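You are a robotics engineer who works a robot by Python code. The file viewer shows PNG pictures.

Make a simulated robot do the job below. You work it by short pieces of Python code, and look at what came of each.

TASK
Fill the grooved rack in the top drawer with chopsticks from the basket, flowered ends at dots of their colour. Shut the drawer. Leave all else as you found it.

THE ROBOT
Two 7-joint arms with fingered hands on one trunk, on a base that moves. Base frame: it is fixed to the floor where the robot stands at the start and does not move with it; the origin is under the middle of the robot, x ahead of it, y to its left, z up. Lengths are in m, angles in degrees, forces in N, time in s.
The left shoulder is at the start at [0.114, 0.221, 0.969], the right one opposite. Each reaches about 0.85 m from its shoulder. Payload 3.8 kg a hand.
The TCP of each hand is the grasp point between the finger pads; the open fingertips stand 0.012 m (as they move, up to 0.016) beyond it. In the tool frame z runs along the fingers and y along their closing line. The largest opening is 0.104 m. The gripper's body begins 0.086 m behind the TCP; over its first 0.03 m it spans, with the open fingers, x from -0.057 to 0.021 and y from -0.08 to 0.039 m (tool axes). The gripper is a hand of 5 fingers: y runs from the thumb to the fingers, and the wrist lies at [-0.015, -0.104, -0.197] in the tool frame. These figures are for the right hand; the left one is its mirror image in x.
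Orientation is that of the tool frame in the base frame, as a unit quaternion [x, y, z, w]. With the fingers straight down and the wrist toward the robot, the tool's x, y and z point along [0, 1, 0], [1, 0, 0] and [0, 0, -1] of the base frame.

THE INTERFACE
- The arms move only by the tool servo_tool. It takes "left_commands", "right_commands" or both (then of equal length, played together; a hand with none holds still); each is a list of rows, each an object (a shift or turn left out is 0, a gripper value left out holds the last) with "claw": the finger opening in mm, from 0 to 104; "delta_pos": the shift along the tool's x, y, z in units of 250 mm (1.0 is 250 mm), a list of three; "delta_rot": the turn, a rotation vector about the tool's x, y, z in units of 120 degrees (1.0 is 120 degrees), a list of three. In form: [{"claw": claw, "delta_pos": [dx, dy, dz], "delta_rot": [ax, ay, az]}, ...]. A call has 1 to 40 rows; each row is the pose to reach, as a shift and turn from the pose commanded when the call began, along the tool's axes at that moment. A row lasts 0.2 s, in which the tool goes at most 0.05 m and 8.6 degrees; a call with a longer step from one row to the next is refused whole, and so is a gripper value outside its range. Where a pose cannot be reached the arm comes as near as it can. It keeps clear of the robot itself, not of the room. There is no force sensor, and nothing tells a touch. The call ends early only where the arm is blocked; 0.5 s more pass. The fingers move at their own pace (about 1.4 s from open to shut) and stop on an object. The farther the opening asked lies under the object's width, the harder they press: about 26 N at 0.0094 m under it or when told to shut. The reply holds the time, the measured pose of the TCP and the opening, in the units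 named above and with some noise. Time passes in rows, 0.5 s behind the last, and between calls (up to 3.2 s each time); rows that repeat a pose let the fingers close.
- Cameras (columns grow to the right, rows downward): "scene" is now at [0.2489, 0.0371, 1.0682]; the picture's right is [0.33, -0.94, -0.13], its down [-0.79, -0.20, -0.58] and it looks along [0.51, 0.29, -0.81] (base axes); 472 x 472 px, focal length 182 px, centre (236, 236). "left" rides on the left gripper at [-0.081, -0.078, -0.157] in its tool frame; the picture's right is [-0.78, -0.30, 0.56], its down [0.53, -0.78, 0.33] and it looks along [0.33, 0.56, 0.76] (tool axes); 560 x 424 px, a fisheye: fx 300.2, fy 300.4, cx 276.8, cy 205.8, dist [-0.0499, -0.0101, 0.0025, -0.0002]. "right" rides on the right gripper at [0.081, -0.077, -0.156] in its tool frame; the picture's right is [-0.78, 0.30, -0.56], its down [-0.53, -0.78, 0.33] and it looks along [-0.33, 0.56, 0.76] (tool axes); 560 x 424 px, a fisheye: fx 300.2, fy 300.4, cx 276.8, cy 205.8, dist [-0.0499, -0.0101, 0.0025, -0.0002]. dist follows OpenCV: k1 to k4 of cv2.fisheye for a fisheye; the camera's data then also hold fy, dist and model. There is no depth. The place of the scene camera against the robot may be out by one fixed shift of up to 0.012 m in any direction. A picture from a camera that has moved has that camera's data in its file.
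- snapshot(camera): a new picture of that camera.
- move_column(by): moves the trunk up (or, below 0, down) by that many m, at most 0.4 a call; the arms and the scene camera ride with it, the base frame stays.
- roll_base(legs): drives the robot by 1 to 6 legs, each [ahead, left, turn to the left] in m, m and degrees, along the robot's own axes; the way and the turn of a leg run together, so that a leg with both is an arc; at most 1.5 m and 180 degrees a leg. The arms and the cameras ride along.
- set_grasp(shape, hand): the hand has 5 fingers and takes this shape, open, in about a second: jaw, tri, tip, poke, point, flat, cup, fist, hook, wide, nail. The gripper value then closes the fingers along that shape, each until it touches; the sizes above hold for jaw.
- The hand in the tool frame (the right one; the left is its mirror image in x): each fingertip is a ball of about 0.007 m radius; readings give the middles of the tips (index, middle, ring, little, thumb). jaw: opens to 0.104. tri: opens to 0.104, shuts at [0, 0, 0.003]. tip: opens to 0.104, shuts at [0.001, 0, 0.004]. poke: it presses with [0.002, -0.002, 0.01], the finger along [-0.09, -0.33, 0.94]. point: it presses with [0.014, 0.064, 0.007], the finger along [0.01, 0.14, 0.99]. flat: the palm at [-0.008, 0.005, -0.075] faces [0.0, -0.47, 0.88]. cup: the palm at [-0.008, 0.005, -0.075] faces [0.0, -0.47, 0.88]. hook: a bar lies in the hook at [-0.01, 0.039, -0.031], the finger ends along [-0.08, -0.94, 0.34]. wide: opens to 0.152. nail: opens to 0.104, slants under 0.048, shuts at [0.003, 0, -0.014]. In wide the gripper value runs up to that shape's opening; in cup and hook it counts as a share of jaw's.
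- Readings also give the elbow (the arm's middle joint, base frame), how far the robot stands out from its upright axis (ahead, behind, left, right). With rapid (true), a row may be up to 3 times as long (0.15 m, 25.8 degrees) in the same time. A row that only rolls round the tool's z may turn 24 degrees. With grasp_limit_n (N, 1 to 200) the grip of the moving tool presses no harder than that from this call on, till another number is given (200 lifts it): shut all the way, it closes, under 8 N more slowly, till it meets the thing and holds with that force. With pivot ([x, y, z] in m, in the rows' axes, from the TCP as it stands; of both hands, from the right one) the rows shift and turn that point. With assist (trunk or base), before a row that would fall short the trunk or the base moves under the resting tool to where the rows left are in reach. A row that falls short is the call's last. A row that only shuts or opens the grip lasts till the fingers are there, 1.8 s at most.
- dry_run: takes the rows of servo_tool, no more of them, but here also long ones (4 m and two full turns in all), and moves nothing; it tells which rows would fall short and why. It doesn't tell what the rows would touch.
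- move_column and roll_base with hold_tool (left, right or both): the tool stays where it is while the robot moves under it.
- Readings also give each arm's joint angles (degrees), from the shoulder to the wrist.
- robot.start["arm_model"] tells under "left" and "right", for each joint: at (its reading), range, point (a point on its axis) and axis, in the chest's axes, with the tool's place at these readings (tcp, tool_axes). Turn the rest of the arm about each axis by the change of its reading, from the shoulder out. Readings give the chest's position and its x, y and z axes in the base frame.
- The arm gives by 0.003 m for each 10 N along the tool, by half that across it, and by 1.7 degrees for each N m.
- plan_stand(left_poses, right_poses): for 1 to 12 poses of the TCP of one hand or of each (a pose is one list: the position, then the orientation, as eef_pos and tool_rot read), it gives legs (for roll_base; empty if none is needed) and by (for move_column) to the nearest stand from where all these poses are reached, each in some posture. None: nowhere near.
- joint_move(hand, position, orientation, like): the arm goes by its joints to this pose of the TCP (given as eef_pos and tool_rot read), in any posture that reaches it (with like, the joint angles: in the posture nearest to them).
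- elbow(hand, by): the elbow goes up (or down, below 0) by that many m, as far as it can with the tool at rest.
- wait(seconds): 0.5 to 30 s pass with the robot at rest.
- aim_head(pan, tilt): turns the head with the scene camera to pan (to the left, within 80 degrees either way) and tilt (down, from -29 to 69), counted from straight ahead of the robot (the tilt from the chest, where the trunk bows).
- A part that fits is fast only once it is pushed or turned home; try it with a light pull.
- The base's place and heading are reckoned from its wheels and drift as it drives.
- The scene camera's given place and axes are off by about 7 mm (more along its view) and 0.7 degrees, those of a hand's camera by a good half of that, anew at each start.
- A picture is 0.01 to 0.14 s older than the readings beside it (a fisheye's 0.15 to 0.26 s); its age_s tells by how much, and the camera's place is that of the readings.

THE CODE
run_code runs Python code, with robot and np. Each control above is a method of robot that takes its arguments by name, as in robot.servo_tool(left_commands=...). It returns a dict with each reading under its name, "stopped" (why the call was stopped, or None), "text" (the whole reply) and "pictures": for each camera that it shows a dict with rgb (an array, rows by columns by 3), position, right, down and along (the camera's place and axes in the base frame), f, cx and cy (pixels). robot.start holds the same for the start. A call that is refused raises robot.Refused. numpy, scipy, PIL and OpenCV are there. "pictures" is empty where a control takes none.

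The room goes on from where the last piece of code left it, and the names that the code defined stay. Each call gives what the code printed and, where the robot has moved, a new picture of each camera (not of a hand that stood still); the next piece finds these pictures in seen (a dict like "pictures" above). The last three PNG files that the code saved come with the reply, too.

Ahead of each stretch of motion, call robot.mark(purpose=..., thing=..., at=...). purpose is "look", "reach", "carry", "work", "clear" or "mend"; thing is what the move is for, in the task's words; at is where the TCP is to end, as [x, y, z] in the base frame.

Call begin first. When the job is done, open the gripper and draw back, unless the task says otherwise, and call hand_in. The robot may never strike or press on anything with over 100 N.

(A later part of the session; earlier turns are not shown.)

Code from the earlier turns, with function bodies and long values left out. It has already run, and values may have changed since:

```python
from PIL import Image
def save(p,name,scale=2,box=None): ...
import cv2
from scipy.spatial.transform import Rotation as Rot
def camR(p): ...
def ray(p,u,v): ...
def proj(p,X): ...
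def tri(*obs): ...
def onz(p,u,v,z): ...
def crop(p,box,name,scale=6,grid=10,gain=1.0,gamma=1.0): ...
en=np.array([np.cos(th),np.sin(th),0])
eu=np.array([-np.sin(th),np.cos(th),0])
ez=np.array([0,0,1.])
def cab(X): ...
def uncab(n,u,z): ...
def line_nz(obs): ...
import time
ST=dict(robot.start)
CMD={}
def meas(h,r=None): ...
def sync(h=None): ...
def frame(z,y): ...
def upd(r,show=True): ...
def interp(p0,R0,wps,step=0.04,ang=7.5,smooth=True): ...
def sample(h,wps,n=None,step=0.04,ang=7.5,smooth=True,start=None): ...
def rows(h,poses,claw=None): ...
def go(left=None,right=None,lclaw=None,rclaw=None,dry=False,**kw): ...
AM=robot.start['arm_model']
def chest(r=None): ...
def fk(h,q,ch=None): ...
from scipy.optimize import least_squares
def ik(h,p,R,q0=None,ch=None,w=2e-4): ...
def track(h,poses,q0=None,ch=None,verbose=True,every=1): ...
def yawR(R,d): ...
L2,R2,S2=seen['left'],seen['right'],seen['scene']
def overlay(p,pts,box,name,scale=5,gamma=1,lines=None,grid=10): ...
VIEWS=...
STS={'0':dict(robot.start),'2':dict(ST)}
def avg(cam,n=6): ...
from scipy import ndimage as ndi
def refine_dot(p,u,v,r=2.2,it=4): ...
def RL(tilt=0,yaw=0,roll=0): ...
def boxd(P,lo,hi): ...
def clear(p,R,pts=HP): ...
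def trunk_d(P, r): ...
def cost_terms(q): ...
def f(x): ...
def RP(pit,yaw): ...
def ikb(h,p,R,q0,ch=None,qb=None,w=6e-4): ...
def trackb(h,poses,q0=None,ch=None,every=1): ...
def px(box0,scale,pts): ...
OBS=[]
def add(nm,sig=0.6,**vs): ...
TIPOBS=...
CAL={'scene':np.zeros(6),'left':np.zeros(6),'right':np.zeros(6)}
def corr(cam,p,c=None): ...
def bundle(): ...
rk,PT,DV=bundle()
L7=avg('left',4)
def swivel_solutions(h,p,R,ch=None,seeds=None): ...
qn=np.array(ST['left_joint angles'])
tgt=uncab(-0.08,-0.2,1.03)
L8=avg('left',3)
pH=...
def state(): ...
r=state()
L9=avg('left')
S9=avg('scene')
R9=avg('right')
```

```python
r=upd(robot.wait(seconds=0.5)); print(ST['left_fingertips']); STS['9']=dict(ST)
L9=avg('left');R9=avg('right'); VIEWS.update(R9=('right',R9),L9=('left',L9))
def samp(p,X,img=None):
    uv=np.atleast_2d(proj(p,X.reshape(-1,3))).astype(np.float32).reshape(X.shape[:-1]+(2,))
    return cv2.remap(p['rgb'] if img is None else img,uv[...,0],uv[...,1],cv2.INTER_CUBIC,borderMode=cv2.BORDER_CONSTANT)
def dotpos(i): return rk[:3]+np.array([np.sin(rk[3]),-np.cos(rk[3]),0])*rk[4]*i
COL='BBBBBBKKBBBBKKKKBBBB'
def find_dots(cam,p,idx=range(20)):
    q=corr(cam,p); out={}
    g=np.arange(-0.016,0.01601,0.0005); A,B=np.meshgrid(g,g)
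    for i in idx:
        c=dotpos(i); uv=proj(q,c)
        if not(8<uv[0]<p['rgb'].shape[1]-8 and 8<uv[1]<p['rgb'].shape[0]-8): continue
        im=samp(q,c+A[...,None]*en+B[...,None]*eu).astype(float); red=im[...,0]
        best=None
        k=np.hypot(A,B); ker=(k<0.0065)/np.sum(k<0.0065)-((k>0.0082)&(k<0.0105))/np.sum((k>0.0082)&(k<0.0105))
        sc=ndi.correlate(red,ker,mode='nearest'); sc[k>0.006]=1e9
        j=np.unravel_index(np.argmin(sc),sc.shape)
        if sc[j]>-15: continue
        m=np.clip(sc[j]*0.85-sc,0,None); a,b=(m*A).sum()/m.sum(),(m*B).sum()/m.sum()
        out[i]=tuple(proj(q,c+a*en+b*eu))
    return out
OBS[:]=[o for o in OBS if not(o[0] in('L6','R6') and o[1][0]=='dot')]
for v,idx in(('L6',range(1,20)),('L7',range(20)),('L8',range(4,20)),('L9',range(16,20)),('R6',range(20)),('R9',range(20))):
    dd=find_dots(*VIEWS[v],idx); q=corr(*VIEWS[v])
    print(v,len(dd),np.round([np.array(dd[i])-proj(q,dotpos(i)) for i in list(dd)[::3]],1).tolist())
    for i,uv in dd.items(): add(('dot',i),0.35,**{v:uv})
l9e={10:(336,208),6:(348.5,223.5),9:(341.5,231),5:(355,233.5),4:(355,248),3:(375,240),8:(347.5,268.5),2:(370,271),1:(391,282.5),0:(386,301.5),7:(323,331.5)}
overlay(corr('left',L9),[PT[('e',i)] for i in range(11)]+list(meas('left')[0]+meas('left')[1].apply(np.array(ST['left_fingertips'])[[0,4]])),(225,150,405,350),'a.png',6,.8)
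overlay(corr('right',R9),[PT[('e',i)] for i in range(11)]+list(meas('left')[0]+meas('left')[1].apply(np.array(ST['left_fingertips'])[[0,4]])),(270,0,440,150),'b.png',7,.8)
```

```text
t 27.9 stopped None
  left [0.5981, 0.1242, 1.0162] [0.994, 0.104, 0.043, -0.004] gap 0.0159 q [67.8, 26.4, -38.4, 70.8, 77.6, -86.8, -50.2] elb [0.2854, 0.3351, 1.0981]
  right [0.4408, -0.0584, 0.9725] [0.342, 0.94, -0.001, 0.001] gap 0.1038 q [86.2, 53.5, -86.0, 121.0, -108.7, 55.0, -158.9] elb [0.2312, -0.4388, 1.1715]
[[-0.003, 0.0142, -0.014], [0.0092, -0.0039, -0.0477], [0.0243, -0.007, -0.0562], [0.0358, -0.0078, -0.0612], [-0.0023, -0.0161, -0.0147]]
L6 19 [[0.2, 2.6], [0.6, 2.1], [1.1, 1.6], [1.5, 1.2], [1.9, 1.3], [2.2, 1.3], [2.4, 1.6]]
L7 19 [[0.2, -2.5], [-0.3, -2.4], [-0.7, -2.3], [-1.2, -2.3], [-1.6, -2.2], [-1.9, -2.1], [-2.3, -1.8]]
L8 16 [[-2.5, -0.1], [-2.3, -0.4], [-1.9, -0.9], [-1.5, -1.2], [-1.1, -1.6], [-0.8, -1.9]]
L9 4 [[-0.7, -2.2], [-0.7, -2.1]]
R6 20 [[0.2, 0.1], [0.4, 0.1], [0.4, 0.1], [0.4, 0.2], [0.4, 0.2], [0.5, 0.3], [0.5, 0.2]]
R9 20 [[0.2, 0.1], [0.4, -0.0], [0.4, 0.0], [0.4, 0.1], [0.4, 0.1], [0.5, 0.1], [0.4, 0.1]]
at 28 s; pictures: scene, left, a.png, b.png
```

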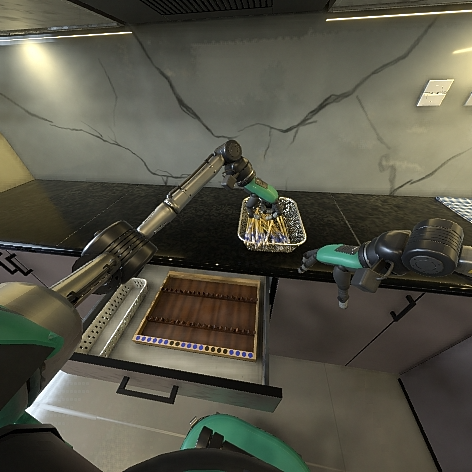

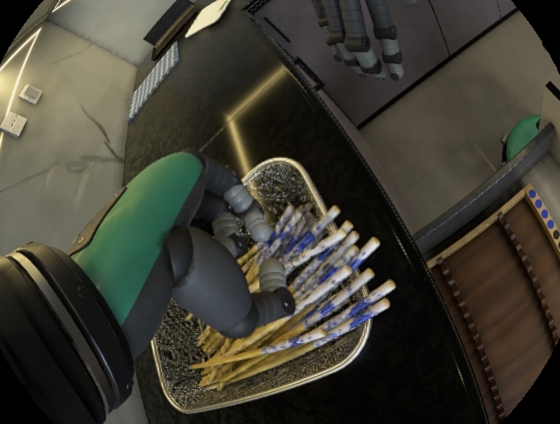

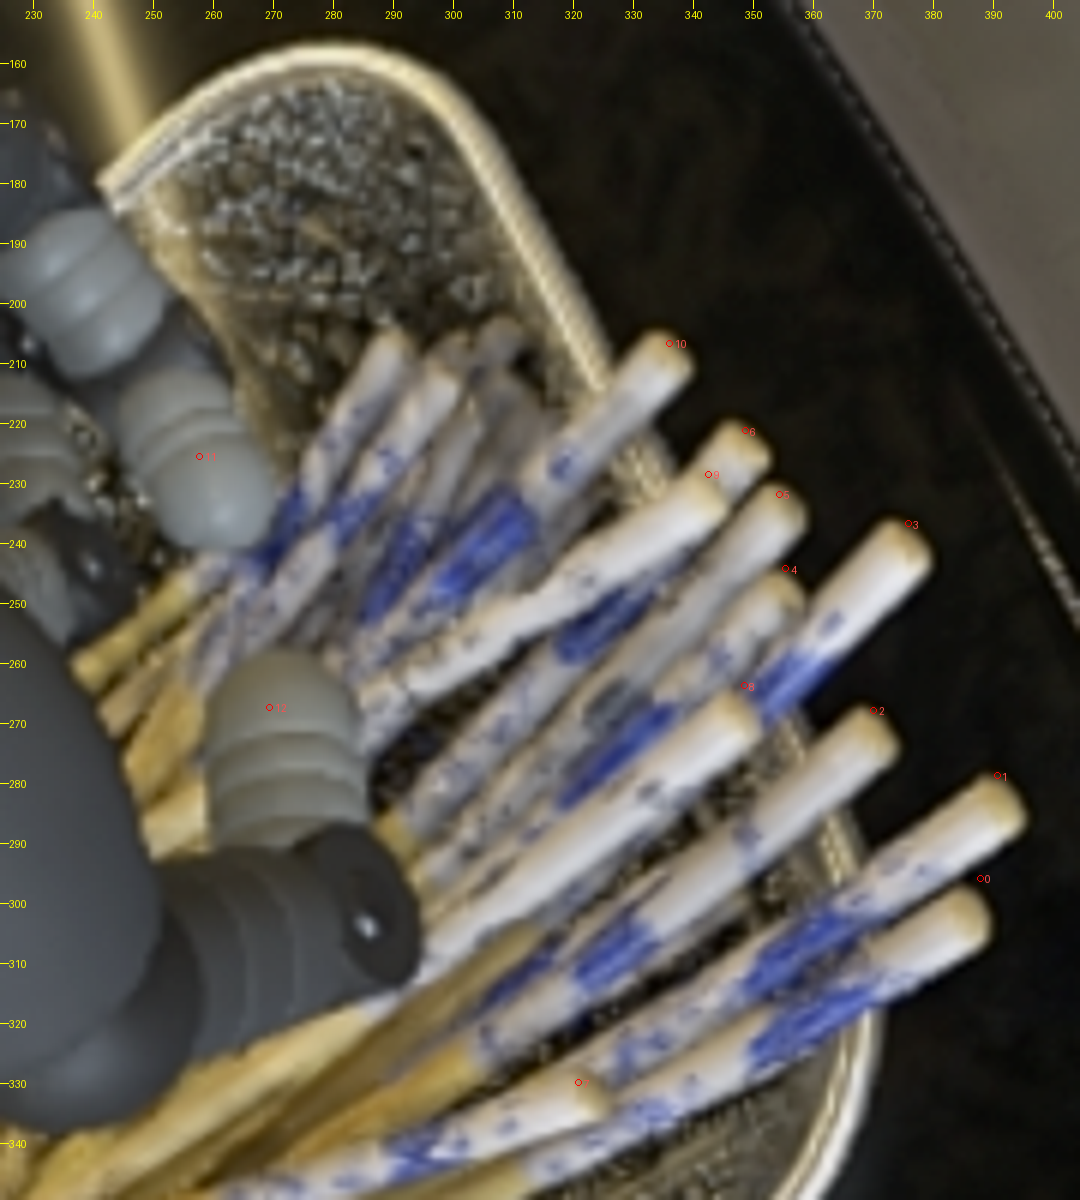

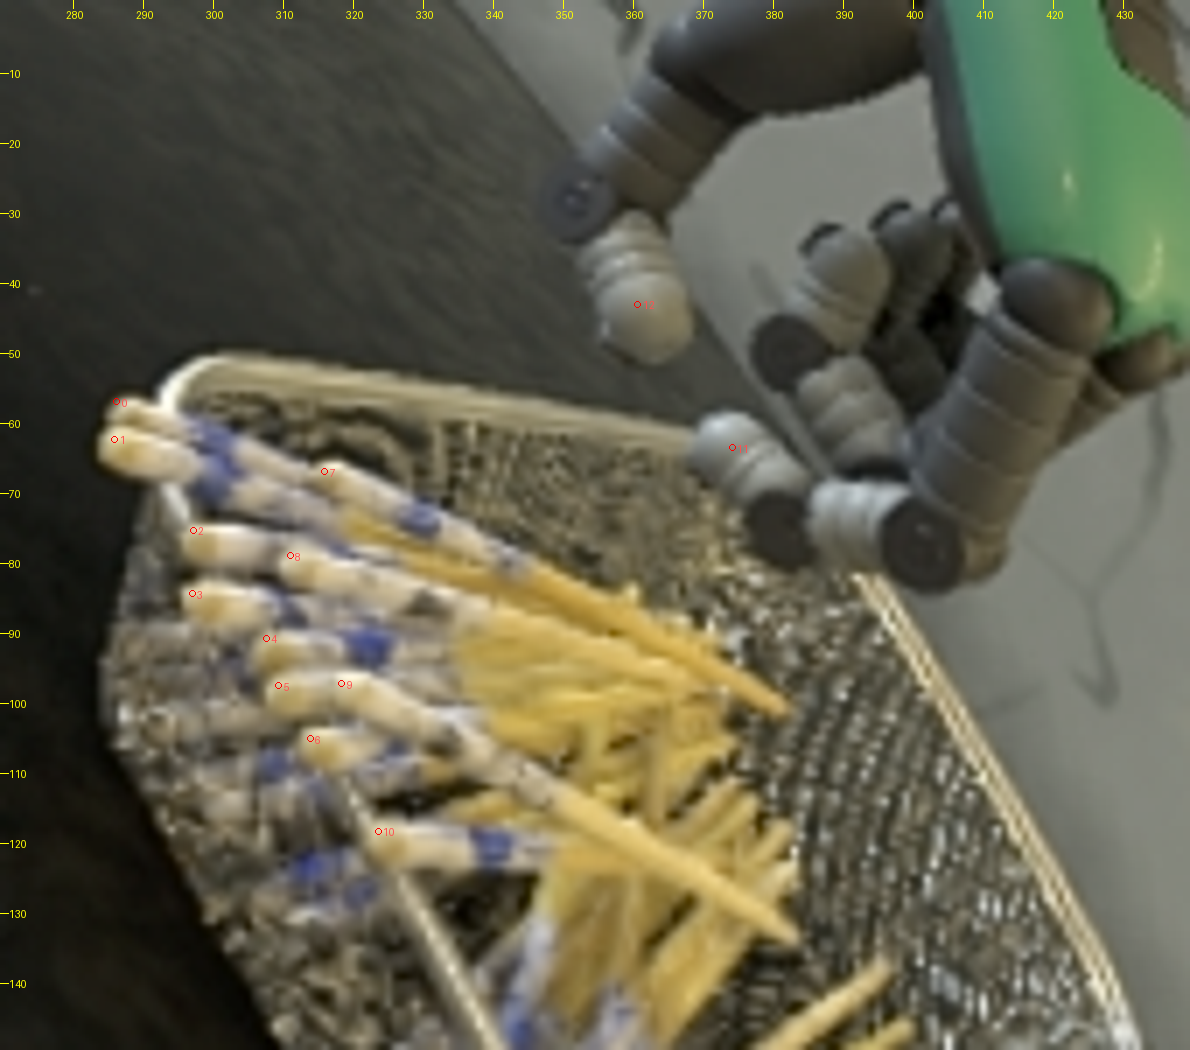

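```python
def on_tool_x(cam,p,u,v,x,h='left',st=None):
    pp,R=meas(h,st); o,d=ray(corr(cam,p),u,v); o=R.inv().apply(o-pp); d=R.inv().apply(d); return o+d*(x-o[0])/d[0]
for nm,uv,x in [('thumb tip',(361.5,45),-0.002),('thumb IP',(351.5,28),-0.010),('index tip',(374,64.5),-0.002),('DIP',(381,75.5),-0.009),('PIP',(401.5,78),-0.012),('MCP',(420,43),-0.012),('mid PIP',(394,68),0.008),('mid DIP',(382,49.5),0.004)]:
    print(nm,on_tool_x('right',R9,*uv,x))
print('L thumb IP',on_tool_x('left',L9,285.5,303.5,-0.010))
print('jaw 35: index',[on_tool_x('right',R2,*uv,x,st=STS['2']) for uv,x in [((161,39),-0.006),((161,37.5),-0.012),((157.5,29.5),-0.013),((136.5,20.5),-0.015)]])
print('jaw 35 L: ',[on_tool_x('left',L2,*uv,x,st=STS['2']) for uv,x in [((273.8,221.7),-0.006),((269,201),-0.013),((290.5,290),-0.001),((286.5,299.5),-0.009)]])
print('jaw shut L: ',[on_tool_x('left',VIEWS['L3'][1],*uv,x,st={'left_eef_pos':[0.4805,0.3614,0.7427],'left_tool_rot':[0.559,0.689,0.36,0.289]}) for uv,x in [((277.5,225),-0.013),((253,199),-0.014),((283,277),-0.009)]])
```

```text
thumb tip [-0.002  -0.0135 -0.0139]
thumb IP [-0.01   -0.0341 -0.0204]
index tip [-0.002   0.0147 -0.0126]
DIP [-0.009   0.0323 -0.0155]
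PIP [-0.012   0.049  -0.0361]
MCP [-0.012   0.0314 -0.0772]
mid PIP [ 0.008   0.0288 -0.0274]
mid DIP [ 0.004   0.0045 -0.0299]
L thumb IP [-0.01   -0.0439 -0.0241]
jaw 35: index [array([-0.006 ,  0.0256,  0.0056]), array([-0.012 ,  0.0304, -0.0034]), array([-0.013 ,  0.0391, -0.0266]), array([-0.015 ,  0.0324, -0.0773])]
jaw 35 L:  [array([-0.006 ,  0.0244,  0.0021]), array([-0.013 ,  0.0329, -0.0089]), array([-0.001 , -0.0248,  0.0025]), array([-0.009 , -0.0371, -0.0212])]
jaw shut L:  [array([-0.013 ,  0.0144, -0.0067]), array([-0.014 ,  0.025 , -0.0293]), array([-0.009 , -0.0226, -0.0149])]
at 28 s; pictures: none, as the robot has not moved
```

```python
STS['3']={'left_joint angles':[-14.1,17.9,0.0,84.9,41.0,27.8,-20.7],'right_joint angles':STS['2']['right_joint angles'],'chest position':STS['2']['chest position'],'chest axes':STS['2']['chest axes']}
l9e={10:(336.3,208),6:(349,223.3),9:(342,230.8),5:(355.3,233.3),4:(355.3,247.7),3:(375.5,239.7),8:(348,268),2:(370.5,271),1:(391.5,282),0:(386.3,301),7:(323,331.3)}
r9e={0:(287,58),1:(286.7,63.5),2:(298.5,76.7),3:(298.7,85.7),4:(308,92.3),5:(310,99),6:(315.3,106.3),7:(316.5,67.5),8:(312,80),9:(319.5,98),10:(324.7,119.7)}
for i in l9e: add(('e',i),0.7,L9=l9e[i],R9=r9e[i])
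TIPOBS+=[('L9','left',STS['9'],0,259,230.5),('L9','left',STS['9'],4,271.5,269.5),('R9','left',STS['9'],0,374,64.3),('R9','left',STS['9'],4,361.7,45)]
def jac(h,st):
    q=np.array(st[h+'_joint angles']); ch=chest(st); p,R,J=fk(h,q,ch); A=[]
    for i in range(7):
        q2=q.copy();q2[i]+=0.1;R2_=fk(h,q2,ch)[1]; a=cv2.Rodrigues(R2_@R.T)[0].ravel(); A.append(a/np.linalg.norm(a))
    return np.array(A),J
def twist(AJ,dq,X):
    A,J=AJ; w=dq@A; v=(np.cross(A,X-J)*dq[:,None]).sum(0); return w,v
DQ={'left':np.zeros(7),'right':np.zeros(7)}
def corr2(cam,p,st=None,c=None,dq=None,AJ=None):
    q=corr(cam,p,c)
    if cam!='scene':
        w,v=twist(AJ or jac(cam,st or ST),DQ[cam] if dq is None else dq,q['position']); W=cv2.Rodrigues(w)[0]
        q['position']=q['position']+v
        for k in('right','down','along'): q[k]=W@q[k]
    return q
def truepose(h,st=None,dq=None,AJ=None):
    p,R=meas(h,st); w,v=twist(AJ or jac(h,st or ST),DQ[h] if dq is None else dq,p); return p+v,Rot.from_rotvec(w)*R
def bundle2(sq=0.25,sv=(0.0005,0.1)):
    from scipy.sparse import lil_matrix
    names=sorted({o[1] for o in OBS if not(isinstance(o[1],tuple) and o[1][0] in('dot','dot4'))},key=str)
    X0=np.array([tri(*[(corr(*VIEWS[v]),u,w) for v,n,u,w,s in OBS if n==nm])[0] for nm in names])
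    vs=sorted({o[0] for o in OBS}|{o[0] for o in TIPOBS})
    AJ={(h,k):jac(h,STS[k]) for h in('left','right') for k in STS if k!='1'}
    stk={id(v):k for k,v in STS.items()}
    byv={v:[o for o in OBS if o[0]==v] for v in vs}; nv=len(vs)
    def unpack(x):
        return {k:x[6*i:6*i+6] for i,k in enumerate(['scene','left','right'])},x[18:26],{'left':x[26:33],'right':x[33:40]},x[40:40+6*nv].reshape(-1,6),x[40+6*nv:].reshape(-1,3)
    def f(x,det=False):
        C,rk,dq,dv,X=unpack(x); Pt=dict(zip(names,X))
        e=np.array([np.sin(rk[3]),-np.cos(rk[3]),0]); nn=np.array([np.cos(rk[6]),np.sin(rk[6]),0])
        for i in range(20): Pt[('dot',i)]=rk[:3]+e*rk[4]*i; Pt[('dot4',i)]=Pt[('dot',i)]+nn*rk[5]
        cams={}
        for i,v in enumerate(vs):
            cam=VIEWS[v][0]; cams[v]=corr2(cam,VIEWS[v][1],c=C[cam]+dv[i],dq=dq.get(cam),AJ=AJ.get((cam,v[1:])))
        out=[];D_=[]
        for v in vs:
            ob=byv[v]
            if ob:
                d=np.atleast_2d(proj(cams[v],np.array([Pt[o[1]] for o in ob])))-np.array([o[2:4] for o in ob]); out.append((d/np.array([o[4] for o in ob])[:,None]).ravel()); D_+=[(o[0],o[1],k) for o,k in zip(ob,d)]
        for v,h,st,i,u,w in TIPOBS:
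            t=np.array(st[h+'_fingertips'][i])+[0,0,rk[7]]
            if v[0].lower()==h[0]:
                p,R=meas(h,st); d=proj(corr(h,VIEWS[v][1],C[h]),p+R.apply(t))-[u,w]
            else:
                p,R=truepose(h,st,dq[h],AJ[(h,stk[id(st)])]); d=proj(cams[v],p+R.apply(t))-[u,w]
            out.append(d/1.4); D_.append((v,('tip',h,i),d))
        out+= [C['scene']/np.r_[[.009]*3,[np.radians(.6)]*3],C['left']/np.r_[[.003]*3,[np.radians(.35)]*3],C['right']/np.r_[[.003]*3,[np.radians(.35)]*3],(dv/np.r_[[sv[0]]*3,[np.radians(sv[1])]*3]).ravel(),[rk[7]/0.001,(rk[6]-rk[3])/0.03],np.degrees(dq['left'])/sq,np.degrees(dq['right'])/sq]
        return D_ if det else np.concatenate(out)
    x0=np.r_[CAL['scene'],CAL['left'],CAL['right'],rk,DQ['left'],DQ['right'],np.zeros(6*nv),X0.ravel()]
    s=least_squares(f,x0,loss='soft_l1',f_scale=1.5,x_scale=0.001,max_nfev=12)
    C,rk_,dq,dv,X=unpack(s.x)
    for k in C: CAL[k]=C[k].copy(); print(k,C[k][:3]*1000,np.degrees(C[k][3:]))
    for k in dq: DQ[k]=dq[k].copy(); print(k,np.round(np.degrees(dq[k]),2))
    print('rack',rk_[:3],np.degrees(rk_[3]),rk_[4],rk_[5],np.degrees(rk_[6]),'tipz',rk_[7],'cost',s.cost)
    for v,n,d in f(s.x,True):
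        if np.linalg.norm(d)>1.3: print(v,n,np.round(d,1))
    return rk_.copy(),dict(zip(names,X)),dict(zip(vs,dv))
t0=time.time(); rk,PT,DV=bundle2(); print(time.time()-t0)
for k,v in PT.items(): print(k,v,cab(v))
for k,v in DV.items(): print(k,np.round(v[:3]*1000,1),np.round(np.degrees(v[3:]),2))
```

```text
scene [ -3.0127   6.0975 -11.835 ] [ 0.1123  0.7065 -0.2851]
left [ 1.8623  2.6168 -3.8846] [-0.0167  0.4011 -0.1802]
right [ 1.3015  1.1474 -9.3336] [0.1154 0.0064 0.0611]
left [ 0.03  0.01  0.12 -0.09 -0.22  0.1   0.19]
right [-0.   -0.19 -0.11 -0.02 -0.11 -0.17  0.09]
rack [0.2553 0.4502 0.6906] 11.771112845310219 0.020030531298175006 0.0809826080577899 12.766269958720951 tipz 0.00026630414302582846 cost 88.32486380390779
L0 ('tip', 'left', 0) [ 0.3 -1.3]
L0 ('tip', 'left', 1) [-1.4 -0.2]
L0 ('tip', 'left', 4) [-3.7 -0.6]
R0 ('tip', 'right', 2) [-1.1  1.2]
R0 ('tip', 'right', 4) [1.9 0.1]
L2 ('tip', 'left', 0) [1.7 1. ]
L2 ('tip', 'left', 1) [1.4 1.5]
L2 ('tip', 'left', 4) [3.2 2.4]
L6 ('tip', 'left', 4) [-2.2  1.5]
R2 ('tip', 'left', 0) [-0.9  1.1]
R6 ('tip', 'left', 0) [-2.1  2.5]
L9 ('tip', 'left', 0) [ 0.  -3.9]
R9 ('tip', 'left', 0) [0.9 1.1]
31.231395721435547
('e', 0) [0.552  0.1688 0.9528] [ 0.0053 -0.2109  0.9528]
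('e', 1) [0.5449 0.1565 0.9545] [-0.0043 -0.2215  0.9545]
('e', 10) [0.5762 0.0811 0.9506] [ 0.0107 -0.3017  0.9506]
('e', 2) [0.5604 0.1423 0.9504] [ 0.008  -0.2386  0.9504]
('e', 3) [0.5487 0.1215 0.9546] [-0.0078 -0.2565  0.9546]
('e', 4) [0.5682 0.1197 0.95  ] [ 0.0109 -0.2623  0.95  ]
('e', 5) [0.5653 0.109  0.9506] [ 0.0059 -0.2722  0.9506]
('e', 6) [0.5685 0.0985 0.9505] [ 0.0068 -0.2831  0.9505]
('e', 7) [0.6147 0.1795 0.9439] [ 0.0688 -0.2135  0.9439]
('e', 8) [0.5756 0.1352 0.9566] [ 0.0213 -0.2487  0.9566]
('e', 9) [0.5727 0.1056 0.958 ] [ 0.0124 -0.2771  0.958 ]
d1br [0.5696 0.0526 0.6244] [-0.0017 -0.3283  0.6244]
d2br [0.5711 0.0563 0.4065] [ 0.0005 -0.3249  0.4065]
d3bl [0.4316 0.702  0.0797] [-0.0017  0.3356  0.0797]
d3br [0.5695 0.0531 0.0828] [-0.0017 -0.3277  0.0828]
hLfb [0.4528 0.4402 0.7413] [-0.0354  0.0752  0.7413]
hRfb [0.4842 0.2938 0.7409] [-0.0351 -0.0745  0.7409]
hRrt [0.516  0.3006 0.7493] [-0.0025 -0.0745  0.7493]
rackFR [0.6185 0.1215 0.6906] [ 0.0605 -0.271   0.6906]
rackNR [0.3286 0.0586 0.6898] [-0.2362 -0.2722  0.6898]
L0 [0.2 0.1 0. ] [-0.02  0.04  0.1 ]
L2 [ 0.4  0.3 -0.2] [-0.04  0.08  0.01]
L3 [-0.3 -0.2 -0. ] [ 0.01 -0.04 -0.02]
L6 [-0.2  0.1  0. ] [ 0.25 -0.48 -0.76]
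L7 [-0.  -0.   0.2] [ 0.06  0.   -0.04]
L8 [0.7 0.  0.1] [-0.27  0.06 -0.49]
L9 [-0.2 -0.1 -0.1] [0.01 0.06 0.1 ]
R0 [-0.2 -0.4 -0.1] [0.05 0.   0.02]
R2 [-0.  -0.1 -0. ] [ 0.02 -0.01 -0.01]
R4 [0.6 0.6 0.1] [-0.07  0.05 -0.01]
R6 [-0.2 -0.  -0.1] [ 0.01 -0.05  0.04]
R9 [-0.4 -0.2 -0. ] [ 0.03 -0.02 -0.02]
S0 [-0.2  0.   0.1] [ 0.02 -0.06 -0.03]
S1 [-0.  0. -0.] [-0.02 -0.01 -0.  ]
S4 [ 0.  -0.1  0. ] [0.03 0.03 0.02]
S6 [ 0.1  0.  -0.1] [-0.02  0.06  0.01]
at 28 s; pictures: none, as the robot has not moved
```

```python
def V(v): 
    cam,p=VIEWS[v]; return corr2(cam,p,STS.get(v[1:]),c=CAL[cam]+DV.get(v,np.zeros(6)))
cL,cR_=V('L9'),V('R9')
for nm,a,b in [('e7 tip',(189.5,367),(381.7,101.3)),('e9 tip',(185,319),(383,133.5)),('e7 band',(260,351),(345,81))]:
    X,e=tri((cL,*a),(cR_,*b)); print(nm,cab(X),e,np.linalg.norm(X-PT[('e',int(nm[1]))]))
def dir_from(E,obs):
    N=[]
    for p,u,v in obs:
        o,d=ray(p,u,v); n=np.cross(E-o,d); N.append(n/np.linalg.norm(n))
    a=np.linalg.svd(np.array(N))[2][-1]; return a if a@en>0 else -a
sec={0:((312,344),(313,68.5)),1:((324,328),(319,75)),2:((303.5,326),(320,78.5)),3:((353,267),(325,87.3)),4:((319,282),(335,93)),5:((296,295),(338,99)),6:((291,287),(338,104)),7:((189.5,367),(381.7,101.3)),8:((230,349),(366,96.5)),9:((185,319),(383,133.5)),10:((286,259),(349,121))}
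LEN=0.24
STK={}
for i,(a,b) in sec.items():
    E=PT[('e',i)]; d=dir_from(E,[(cL,*a),(cR_,*b)]); STK[i]=(E,d)
    print(i,cab(E),'yaw',round(np.degrees(np.arctan2(d@eu,d@en)),1),'slope',round(np.degrees(np.arcsin(-d[2])),1),'tip',cab(E+d*LEN))
ln=[(E,E+d*LEN) for E,d in STK.values()]
overlay(cL,[E for E,d in STK.values()],(160,180,410,410),'a.png',5,.8,ln)
overlay(cR_,[E for E,d in STK.values()],(270,40,440,170),'b.png',7,.8,ln)
overlay(V('S2'),[E for E,d in STK.values()],(230,185,315,260),'c.png',12,.8,ln)
```

```text
e7 tip [ 0.332  -0.2404  0.8953] [0.0005, 0.0005] 0.26907152479896435
e9 tip [ 0.3105 -0.3115  0.8826] [0.0146, 0.0146] 0.30943835197637276
e7 band [ 0.1547 -0.2223  0.9286] [0.0002, 0.0002] 0.08769710955765565
0 [ 0.0053 -0.2109  0.9528] yaw 1.7 slope 14.1 tip [ 0.2379 -0.2041  0.8942]
1 [-0.0043 -0.2215  0.9545] yaw 3.2 slope 14.7 tip [ 0.2275 -0.2085  0.8935]
2 [ 0.008  -0.2386  0.9504] yaw 7.9 slope 10.7 tip [ 0.2415 -0.2061  0.9057]
3 [-0.0078 -0.2565  0.9546] yaw 12.4 slope 16.7 tip [ 0.2168 -0.2073  0.8859]
4 [ 0.0109 -0.2623  0.95  ] yaw 7.9 slope 11.8 tip [ 0.2436 -0.23    0.9009]
5 [ 0.0059 -0.2722  0.9506] yaw 8.6 slope 13.9 tip [ 0.2362 -0.2372  0.8931]
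6 [ 0.0068 -0.2831  0.9505] yaw 9.5 slope 13.1 tip [ 0.2373 -0.2444  0.8961]
7 [ 0.0688 -0.2135  0.9439] yaw -5.9 slope 10.4 tip [ 0.3036 -0.2377  0.9005]
8 [ 0.0213 -0.2487  0.9566] yaw 2.5 slope 12.3 tip [ 0.2556 -0.2385  0.9054]
9 [ 0.0124 -0.2771  0.958 ] yaw -8.8 slope 14.4 tip [ 0.2421 -0.3128  0.8983]
10 [ 0.0107 -0.3017  0.9506] yaw 3.4 slope 14.4 tip [ 0.2428 -0.2877  0.891 ]
at 28 s; pictures: a.png, b.png, c.png
```

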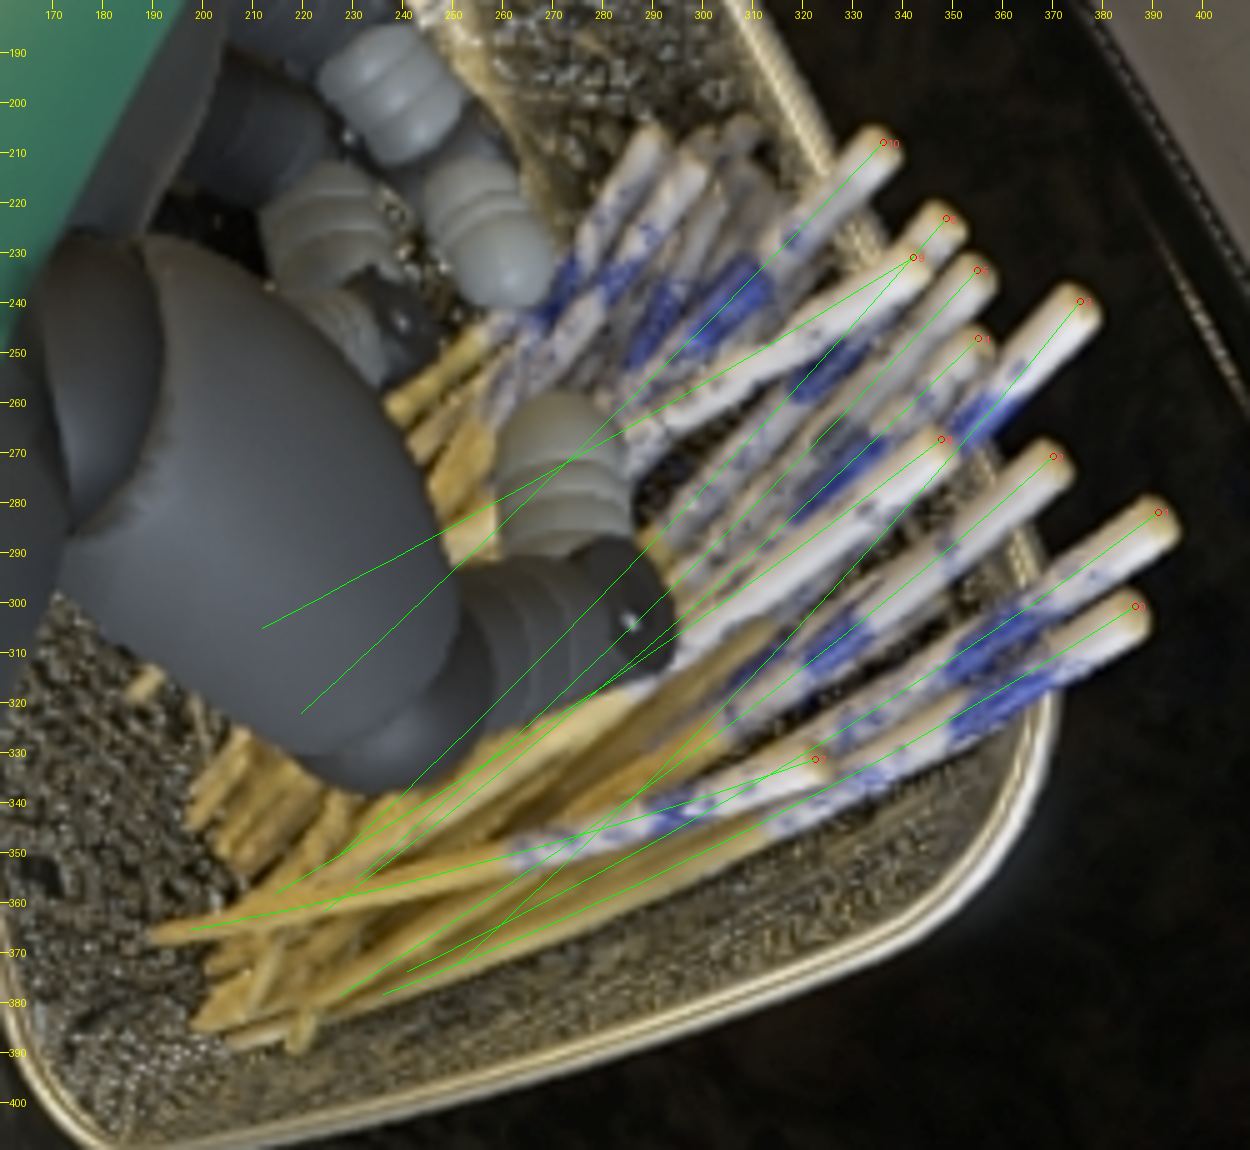

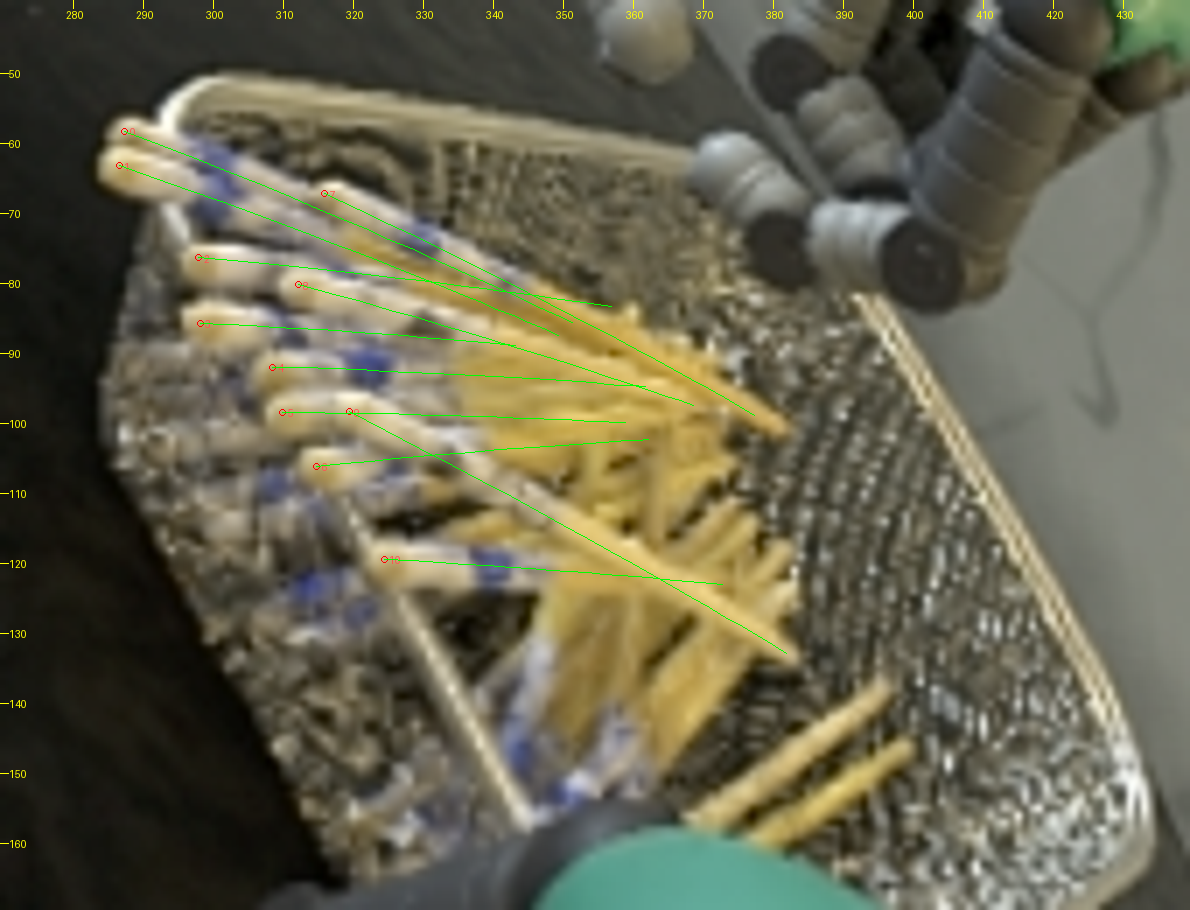

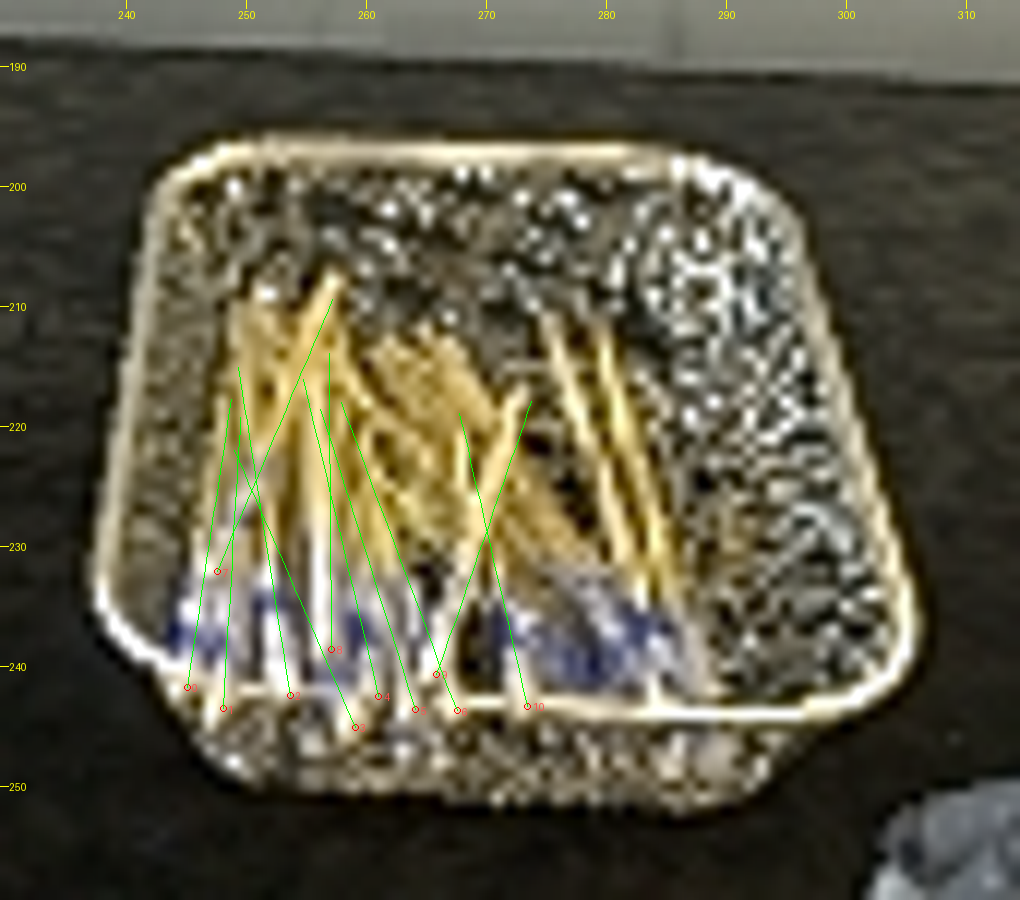

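```python
ang=rk[3]; rn=np.array([np.cos(ang),np.sin(ang),0]); ru=np.array([-np.sin(ang),np.cos(ang),0]); D0=rk[:3].copy(); PITCH=rk[4]
def rack(X): X=np.asarray(X)-D0; return np.stack([X@rn,X@ru,X@ez],-1)
def unrack(a,b,c): return D0+a*rn+b*ru+c*ez
def ortho(p,a0,a1,b0,b1,c,res,gamma=.6,to=unrack):
    A,B=np.meshgrid(np.arange(a1,a0,-res),np.arange(b1,b0,-res),indexing='ij')
    o=to(0,0,c); X=o+A[...,None]*(to(1,0,c)-o)+B[...,None]*(to(0,1,c)-o)
    im=(255*(samp(p,X)/255.)**gamma).astype(np.uint8); im=Image.fromarray(im)
    from PIL import ImageDraw
    d=ImageDraw.Draw(im)
    for a in np.arange(np.ceil(a0*100)/100,a1,0.01): y=(a1-a)/res; d.line([0,y,8,y],fill=(255,255,0)); d.text((10,y-5),'%d'%round(a*1000),fill=(255,255,0))
    for b in np.arange(np.ceil(b0*100)/100,b1,0.01): x=(b1-b)/res; d.line([x,0,x,8],fill=(255,255,0)); d.text((x-10,10),'%d'%round(b*1000),fill=(255,255,0))
    return im
def hcat(ims,name):
    W=sum(i.width for i in ims);H=max(i.height for i in ims); o=Image.new('RGB',(W,H)); x=0
    for i in ims: o.paste(i,(x,0)); x+=i.width
    o.save(name)
hcat([ortho(V(v),-0.02,0.30,-0.41,-0.28,0,0.0003) for v in('L8','L7','R9')],'a.png')
hcat([ortho(V(v),-0.02,0.30,-0.24,-0.11,0,0.0003) for v in('L8','L7','R9')],'b.png')
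c6,r6=V('L6'),V('R6')
print('floor near-right corner',rack(tri((c6,383.7,116.7),(V('L8'),467,203))[0]))
print('e9 tip',tri((cR_,383.3,133.8),(V('S2'),273,216.3)), np.linalg.norm(tri((cR_,383.3,133.8),(V('S2'),273,216.3))[0]-PT[('e',9)]))
print('e7 tip',tri((cR_,381.7,101.3),(V('S2'),257.3,207),(cL,189.5,367)))
```

```text
floor near-right corner [ 0.0088 -0.3758 -0.0043]
e9 tip (array([0.8375, 0.1271, 0.885 ]), [0.0006, 0.0006]) 0.2754718848882352
e7 tip (array([0.8786, 0.2094, 0.8953]), [0.0011, 0.0026, 0.0017])
at 28 s; pictures: a.png, b.png
```

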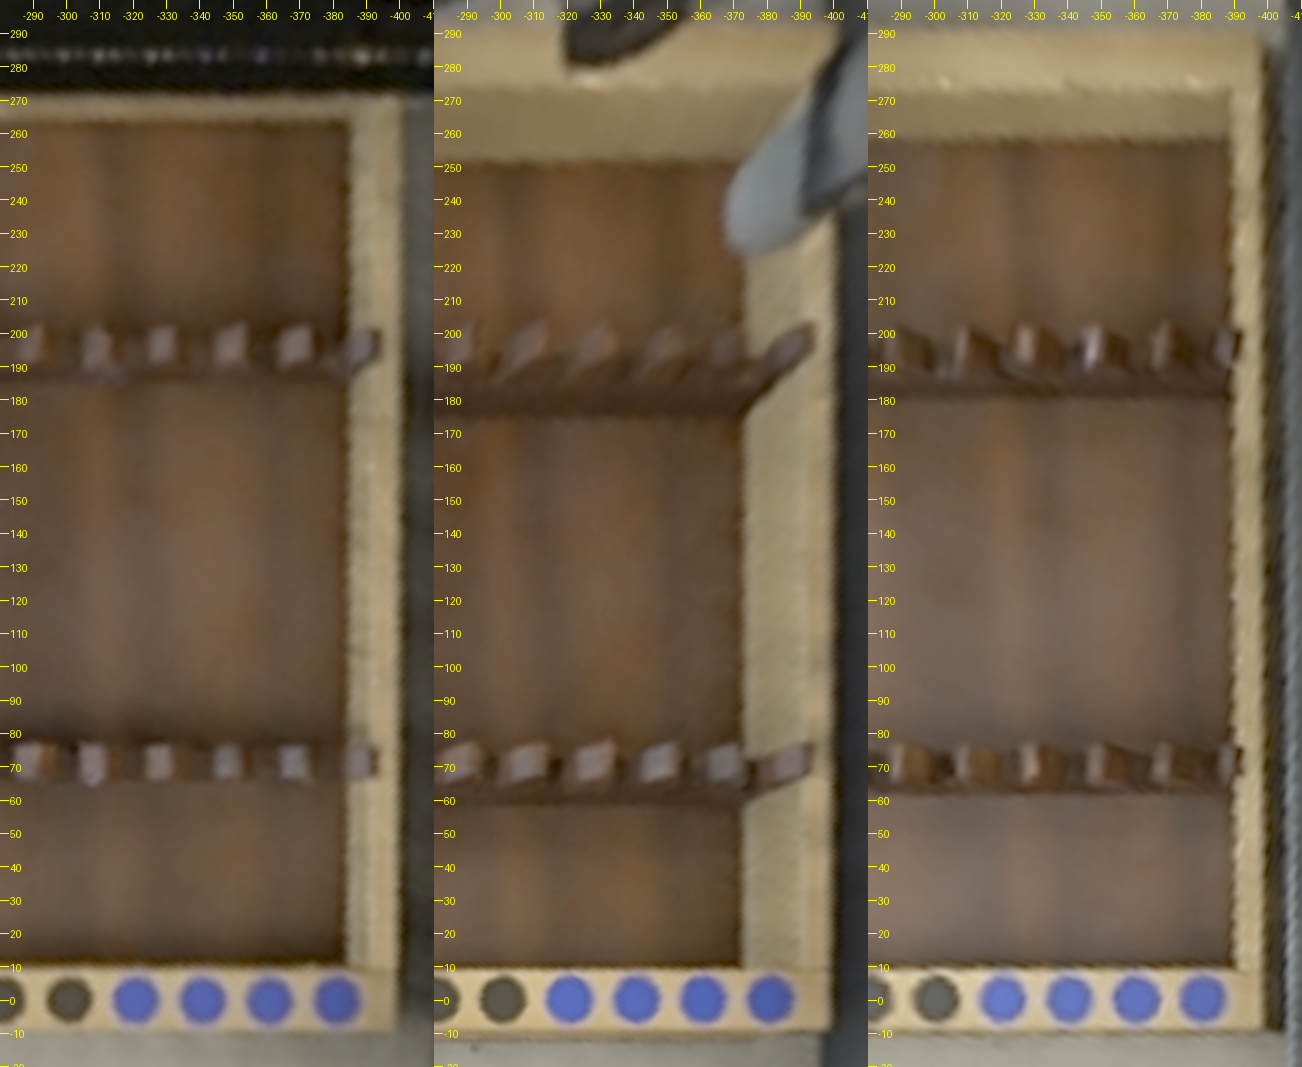

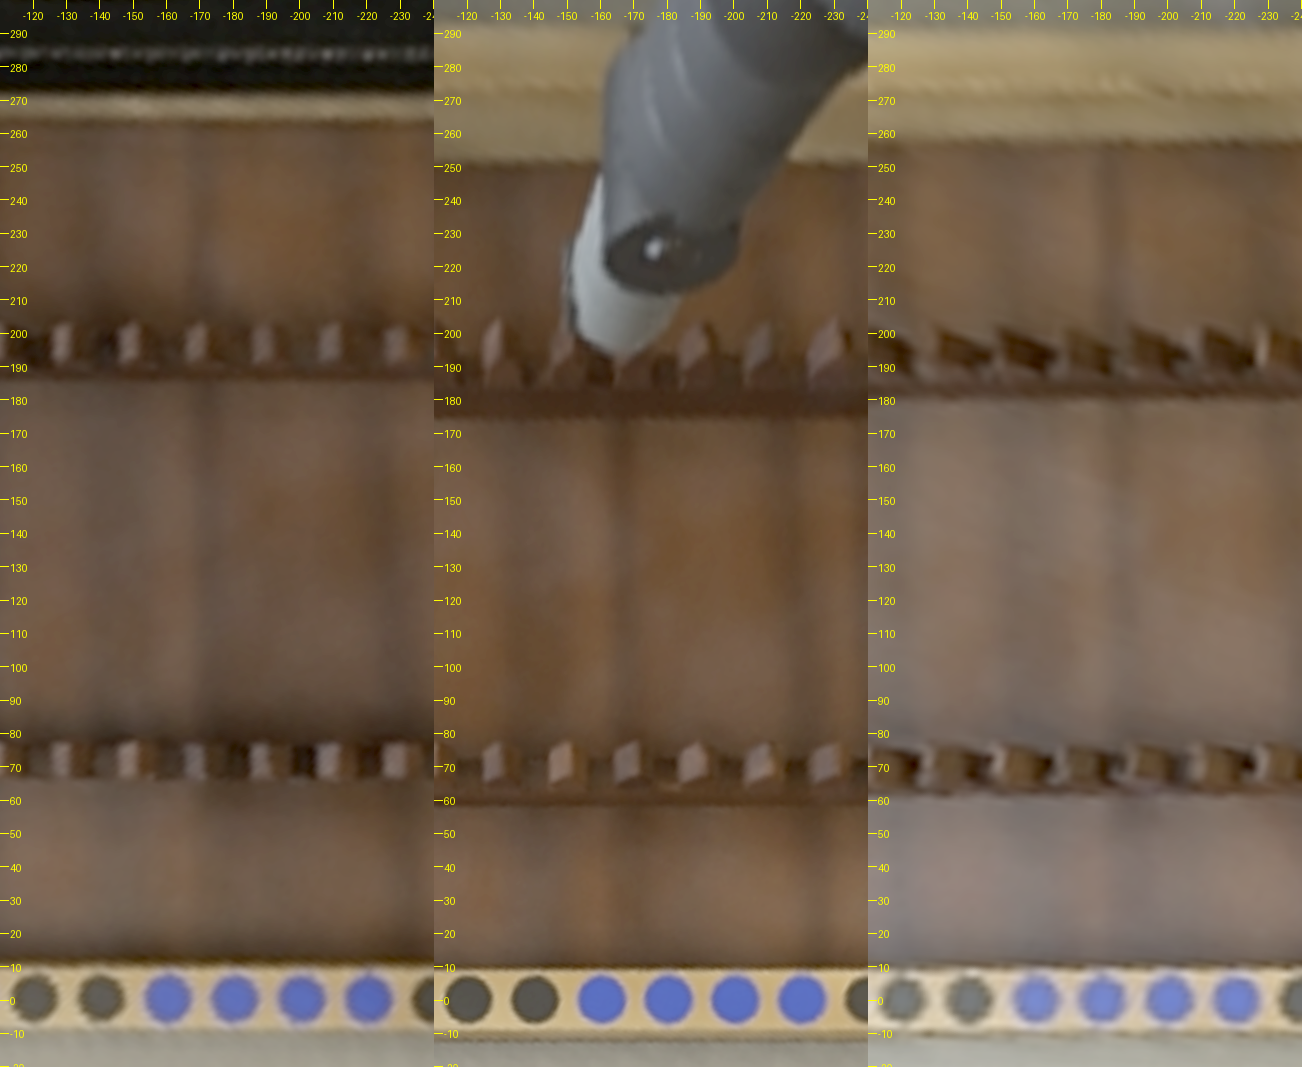

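```python
LEN=0.255
cS=V('S2')
STK[9]=(PT[('e',9)],dir_from(PT[('e',9)],[(cL,286,268),(cL,286,268),(cR_,383.3,133.8),(cS,273,216.3)]))
STK[10]=(PT[('e',10)],dir_from(PT[('e',10)],[(cL,286,258),(cR_,349,122)]))
def desc(i):
    E,d=STK[i]; print(i,cab(E),'yaw',round(np.degrees(np.arctan2(d@eu,d@en)),1),'slope',round(np.degrees(np.arcsin(-d[2])),1),'tip',cab(E+d*LEN))
desc(9);desc(10)
def srad(s): return 0.0037-0.0017*np.clip((s-0.087)/(LEN-0.087),0,1)
def stick_pts(E,d):
    s=np.linspace(0.002,LEN,120); return E+s[:,None]*d,srad(s)
# basket rim
rimL=[(241,180),(262,163),(280,159),(297,166),(310,187),(332,229),(357,275),(368,305),(367,335),(352,356),(335,370),(270,392),(190,410),(175,404),(163,385),(152,342)]
rimR=[(293,57),(300,51.5),(335,56),(372,63),(392,83),(420,130),(433,155),(432,166),(412,179),(345,158),(331,133),(320,113),(296,73)]
for z in(0.938,0.942):
    print(z,np.round(cab(np.array([onz(cL,*p,z) for p in rimL]))[:,:2],3).tolist()); print(np.round(cab(np.array([onz(cR_,*p,z) for p in rimR]))[:,:2],3).tolist())
robot.mark(purpose="reach",thing="dark-flowered chopstick",at=list(STK[9][0]+STK[9][1]*0.08))
r=upd(robot.set_grasp(shape='tip',hand='left')); print(ST['left_fingertips'])
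```

```text
9 [ 0.0124 -0.2771  0.958 ] yaw -7.1 slope 15.7 tip [ 0.256  -0.3074  0.8888]
10 [ 0.0107 -0.3017  0.9506] yaw 2.6 slope 14.7 tip [ 0.2571 -0.2907  0.8857]
0.938 [[0.104, -0.416], [0.069, -0.414], [0.046, -0.401], [0.031, -0.377], [0.029, -0.345], [0.027, -0.294], [0.023, -0.245], [0.025, -0.217], [0.036, -0.195], [0.055, -0.183], [0.074, -0.177], [0.151, -0.176], [0.299, -0.171], [0.334, -0.183], [0.355, -0.216], [0.36, -0.288]]
[[0.041, -0.192], [0.065, -0.179], [0.156, -0.175], [0.296, -0.171], [0.337, -0.218], [0.341, -0.334], [0.342, -0.392], [0.303, -0.41], [0.181, -0.411], [0.03, -0.349], [0.028, -0.315], [0.028, -0.286], [0.026, -0.223]]
0.942 [[0.102, -0.412], [0.067, -0.41], [0.044, -0.397], [0.03, -0.374], [0.027, -0.342], [0.025, -0.292], [0.022, -0.244], [0.024, -0.217], [0.034, -0.195], [0.053, -0.183], [0.072, -0.177], [0.147, -0.176], [0.293, -0.172], [0.327, -0.183], [0.348, -0.215], [0.353, -0.286]]
[[0.035, -0.196], [0.058, -0.183], [0.148, -0.179], [0.285, -0.175], [0.325, -0.222], [0.328, -0.335], [0.33, -0.392], [0.292, -0.41], [0.172, -0.411], [0.024, -0.35], [0.022, -0.316], [0.022, -0.288], [0.021, -0.226]]
t 28.8 stopped None
  left [0.598, 0.1243, 1.0163] [0.994, 0.104, 0.043, -0.004] gap 0.0908 q [67.8, 26.4, -38.4, 70.8, 77.6, -86.8, -50.2] elb [0.2854, 0.3351, 1.0981]
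  right [0.4408, -0.0583, 0.9726] [0.342, 0.94, -0.001, 0.001] gap 0.1038 q [86.3, 53.5, -86.0, 121.0, -108.7, 55.0, -158.9] elb [0.2312, -0.4388, 1.1715]
[[0.0002, 0.0574, 0.0018], [0.01, -0.0046, -0.0466], [0.0243, -0.007, -0.0562], [0.0358, -0.0078, -0.0612], [-0.001, -0.0577, 0.003]]
at 29 s; pictures: scene, left
```

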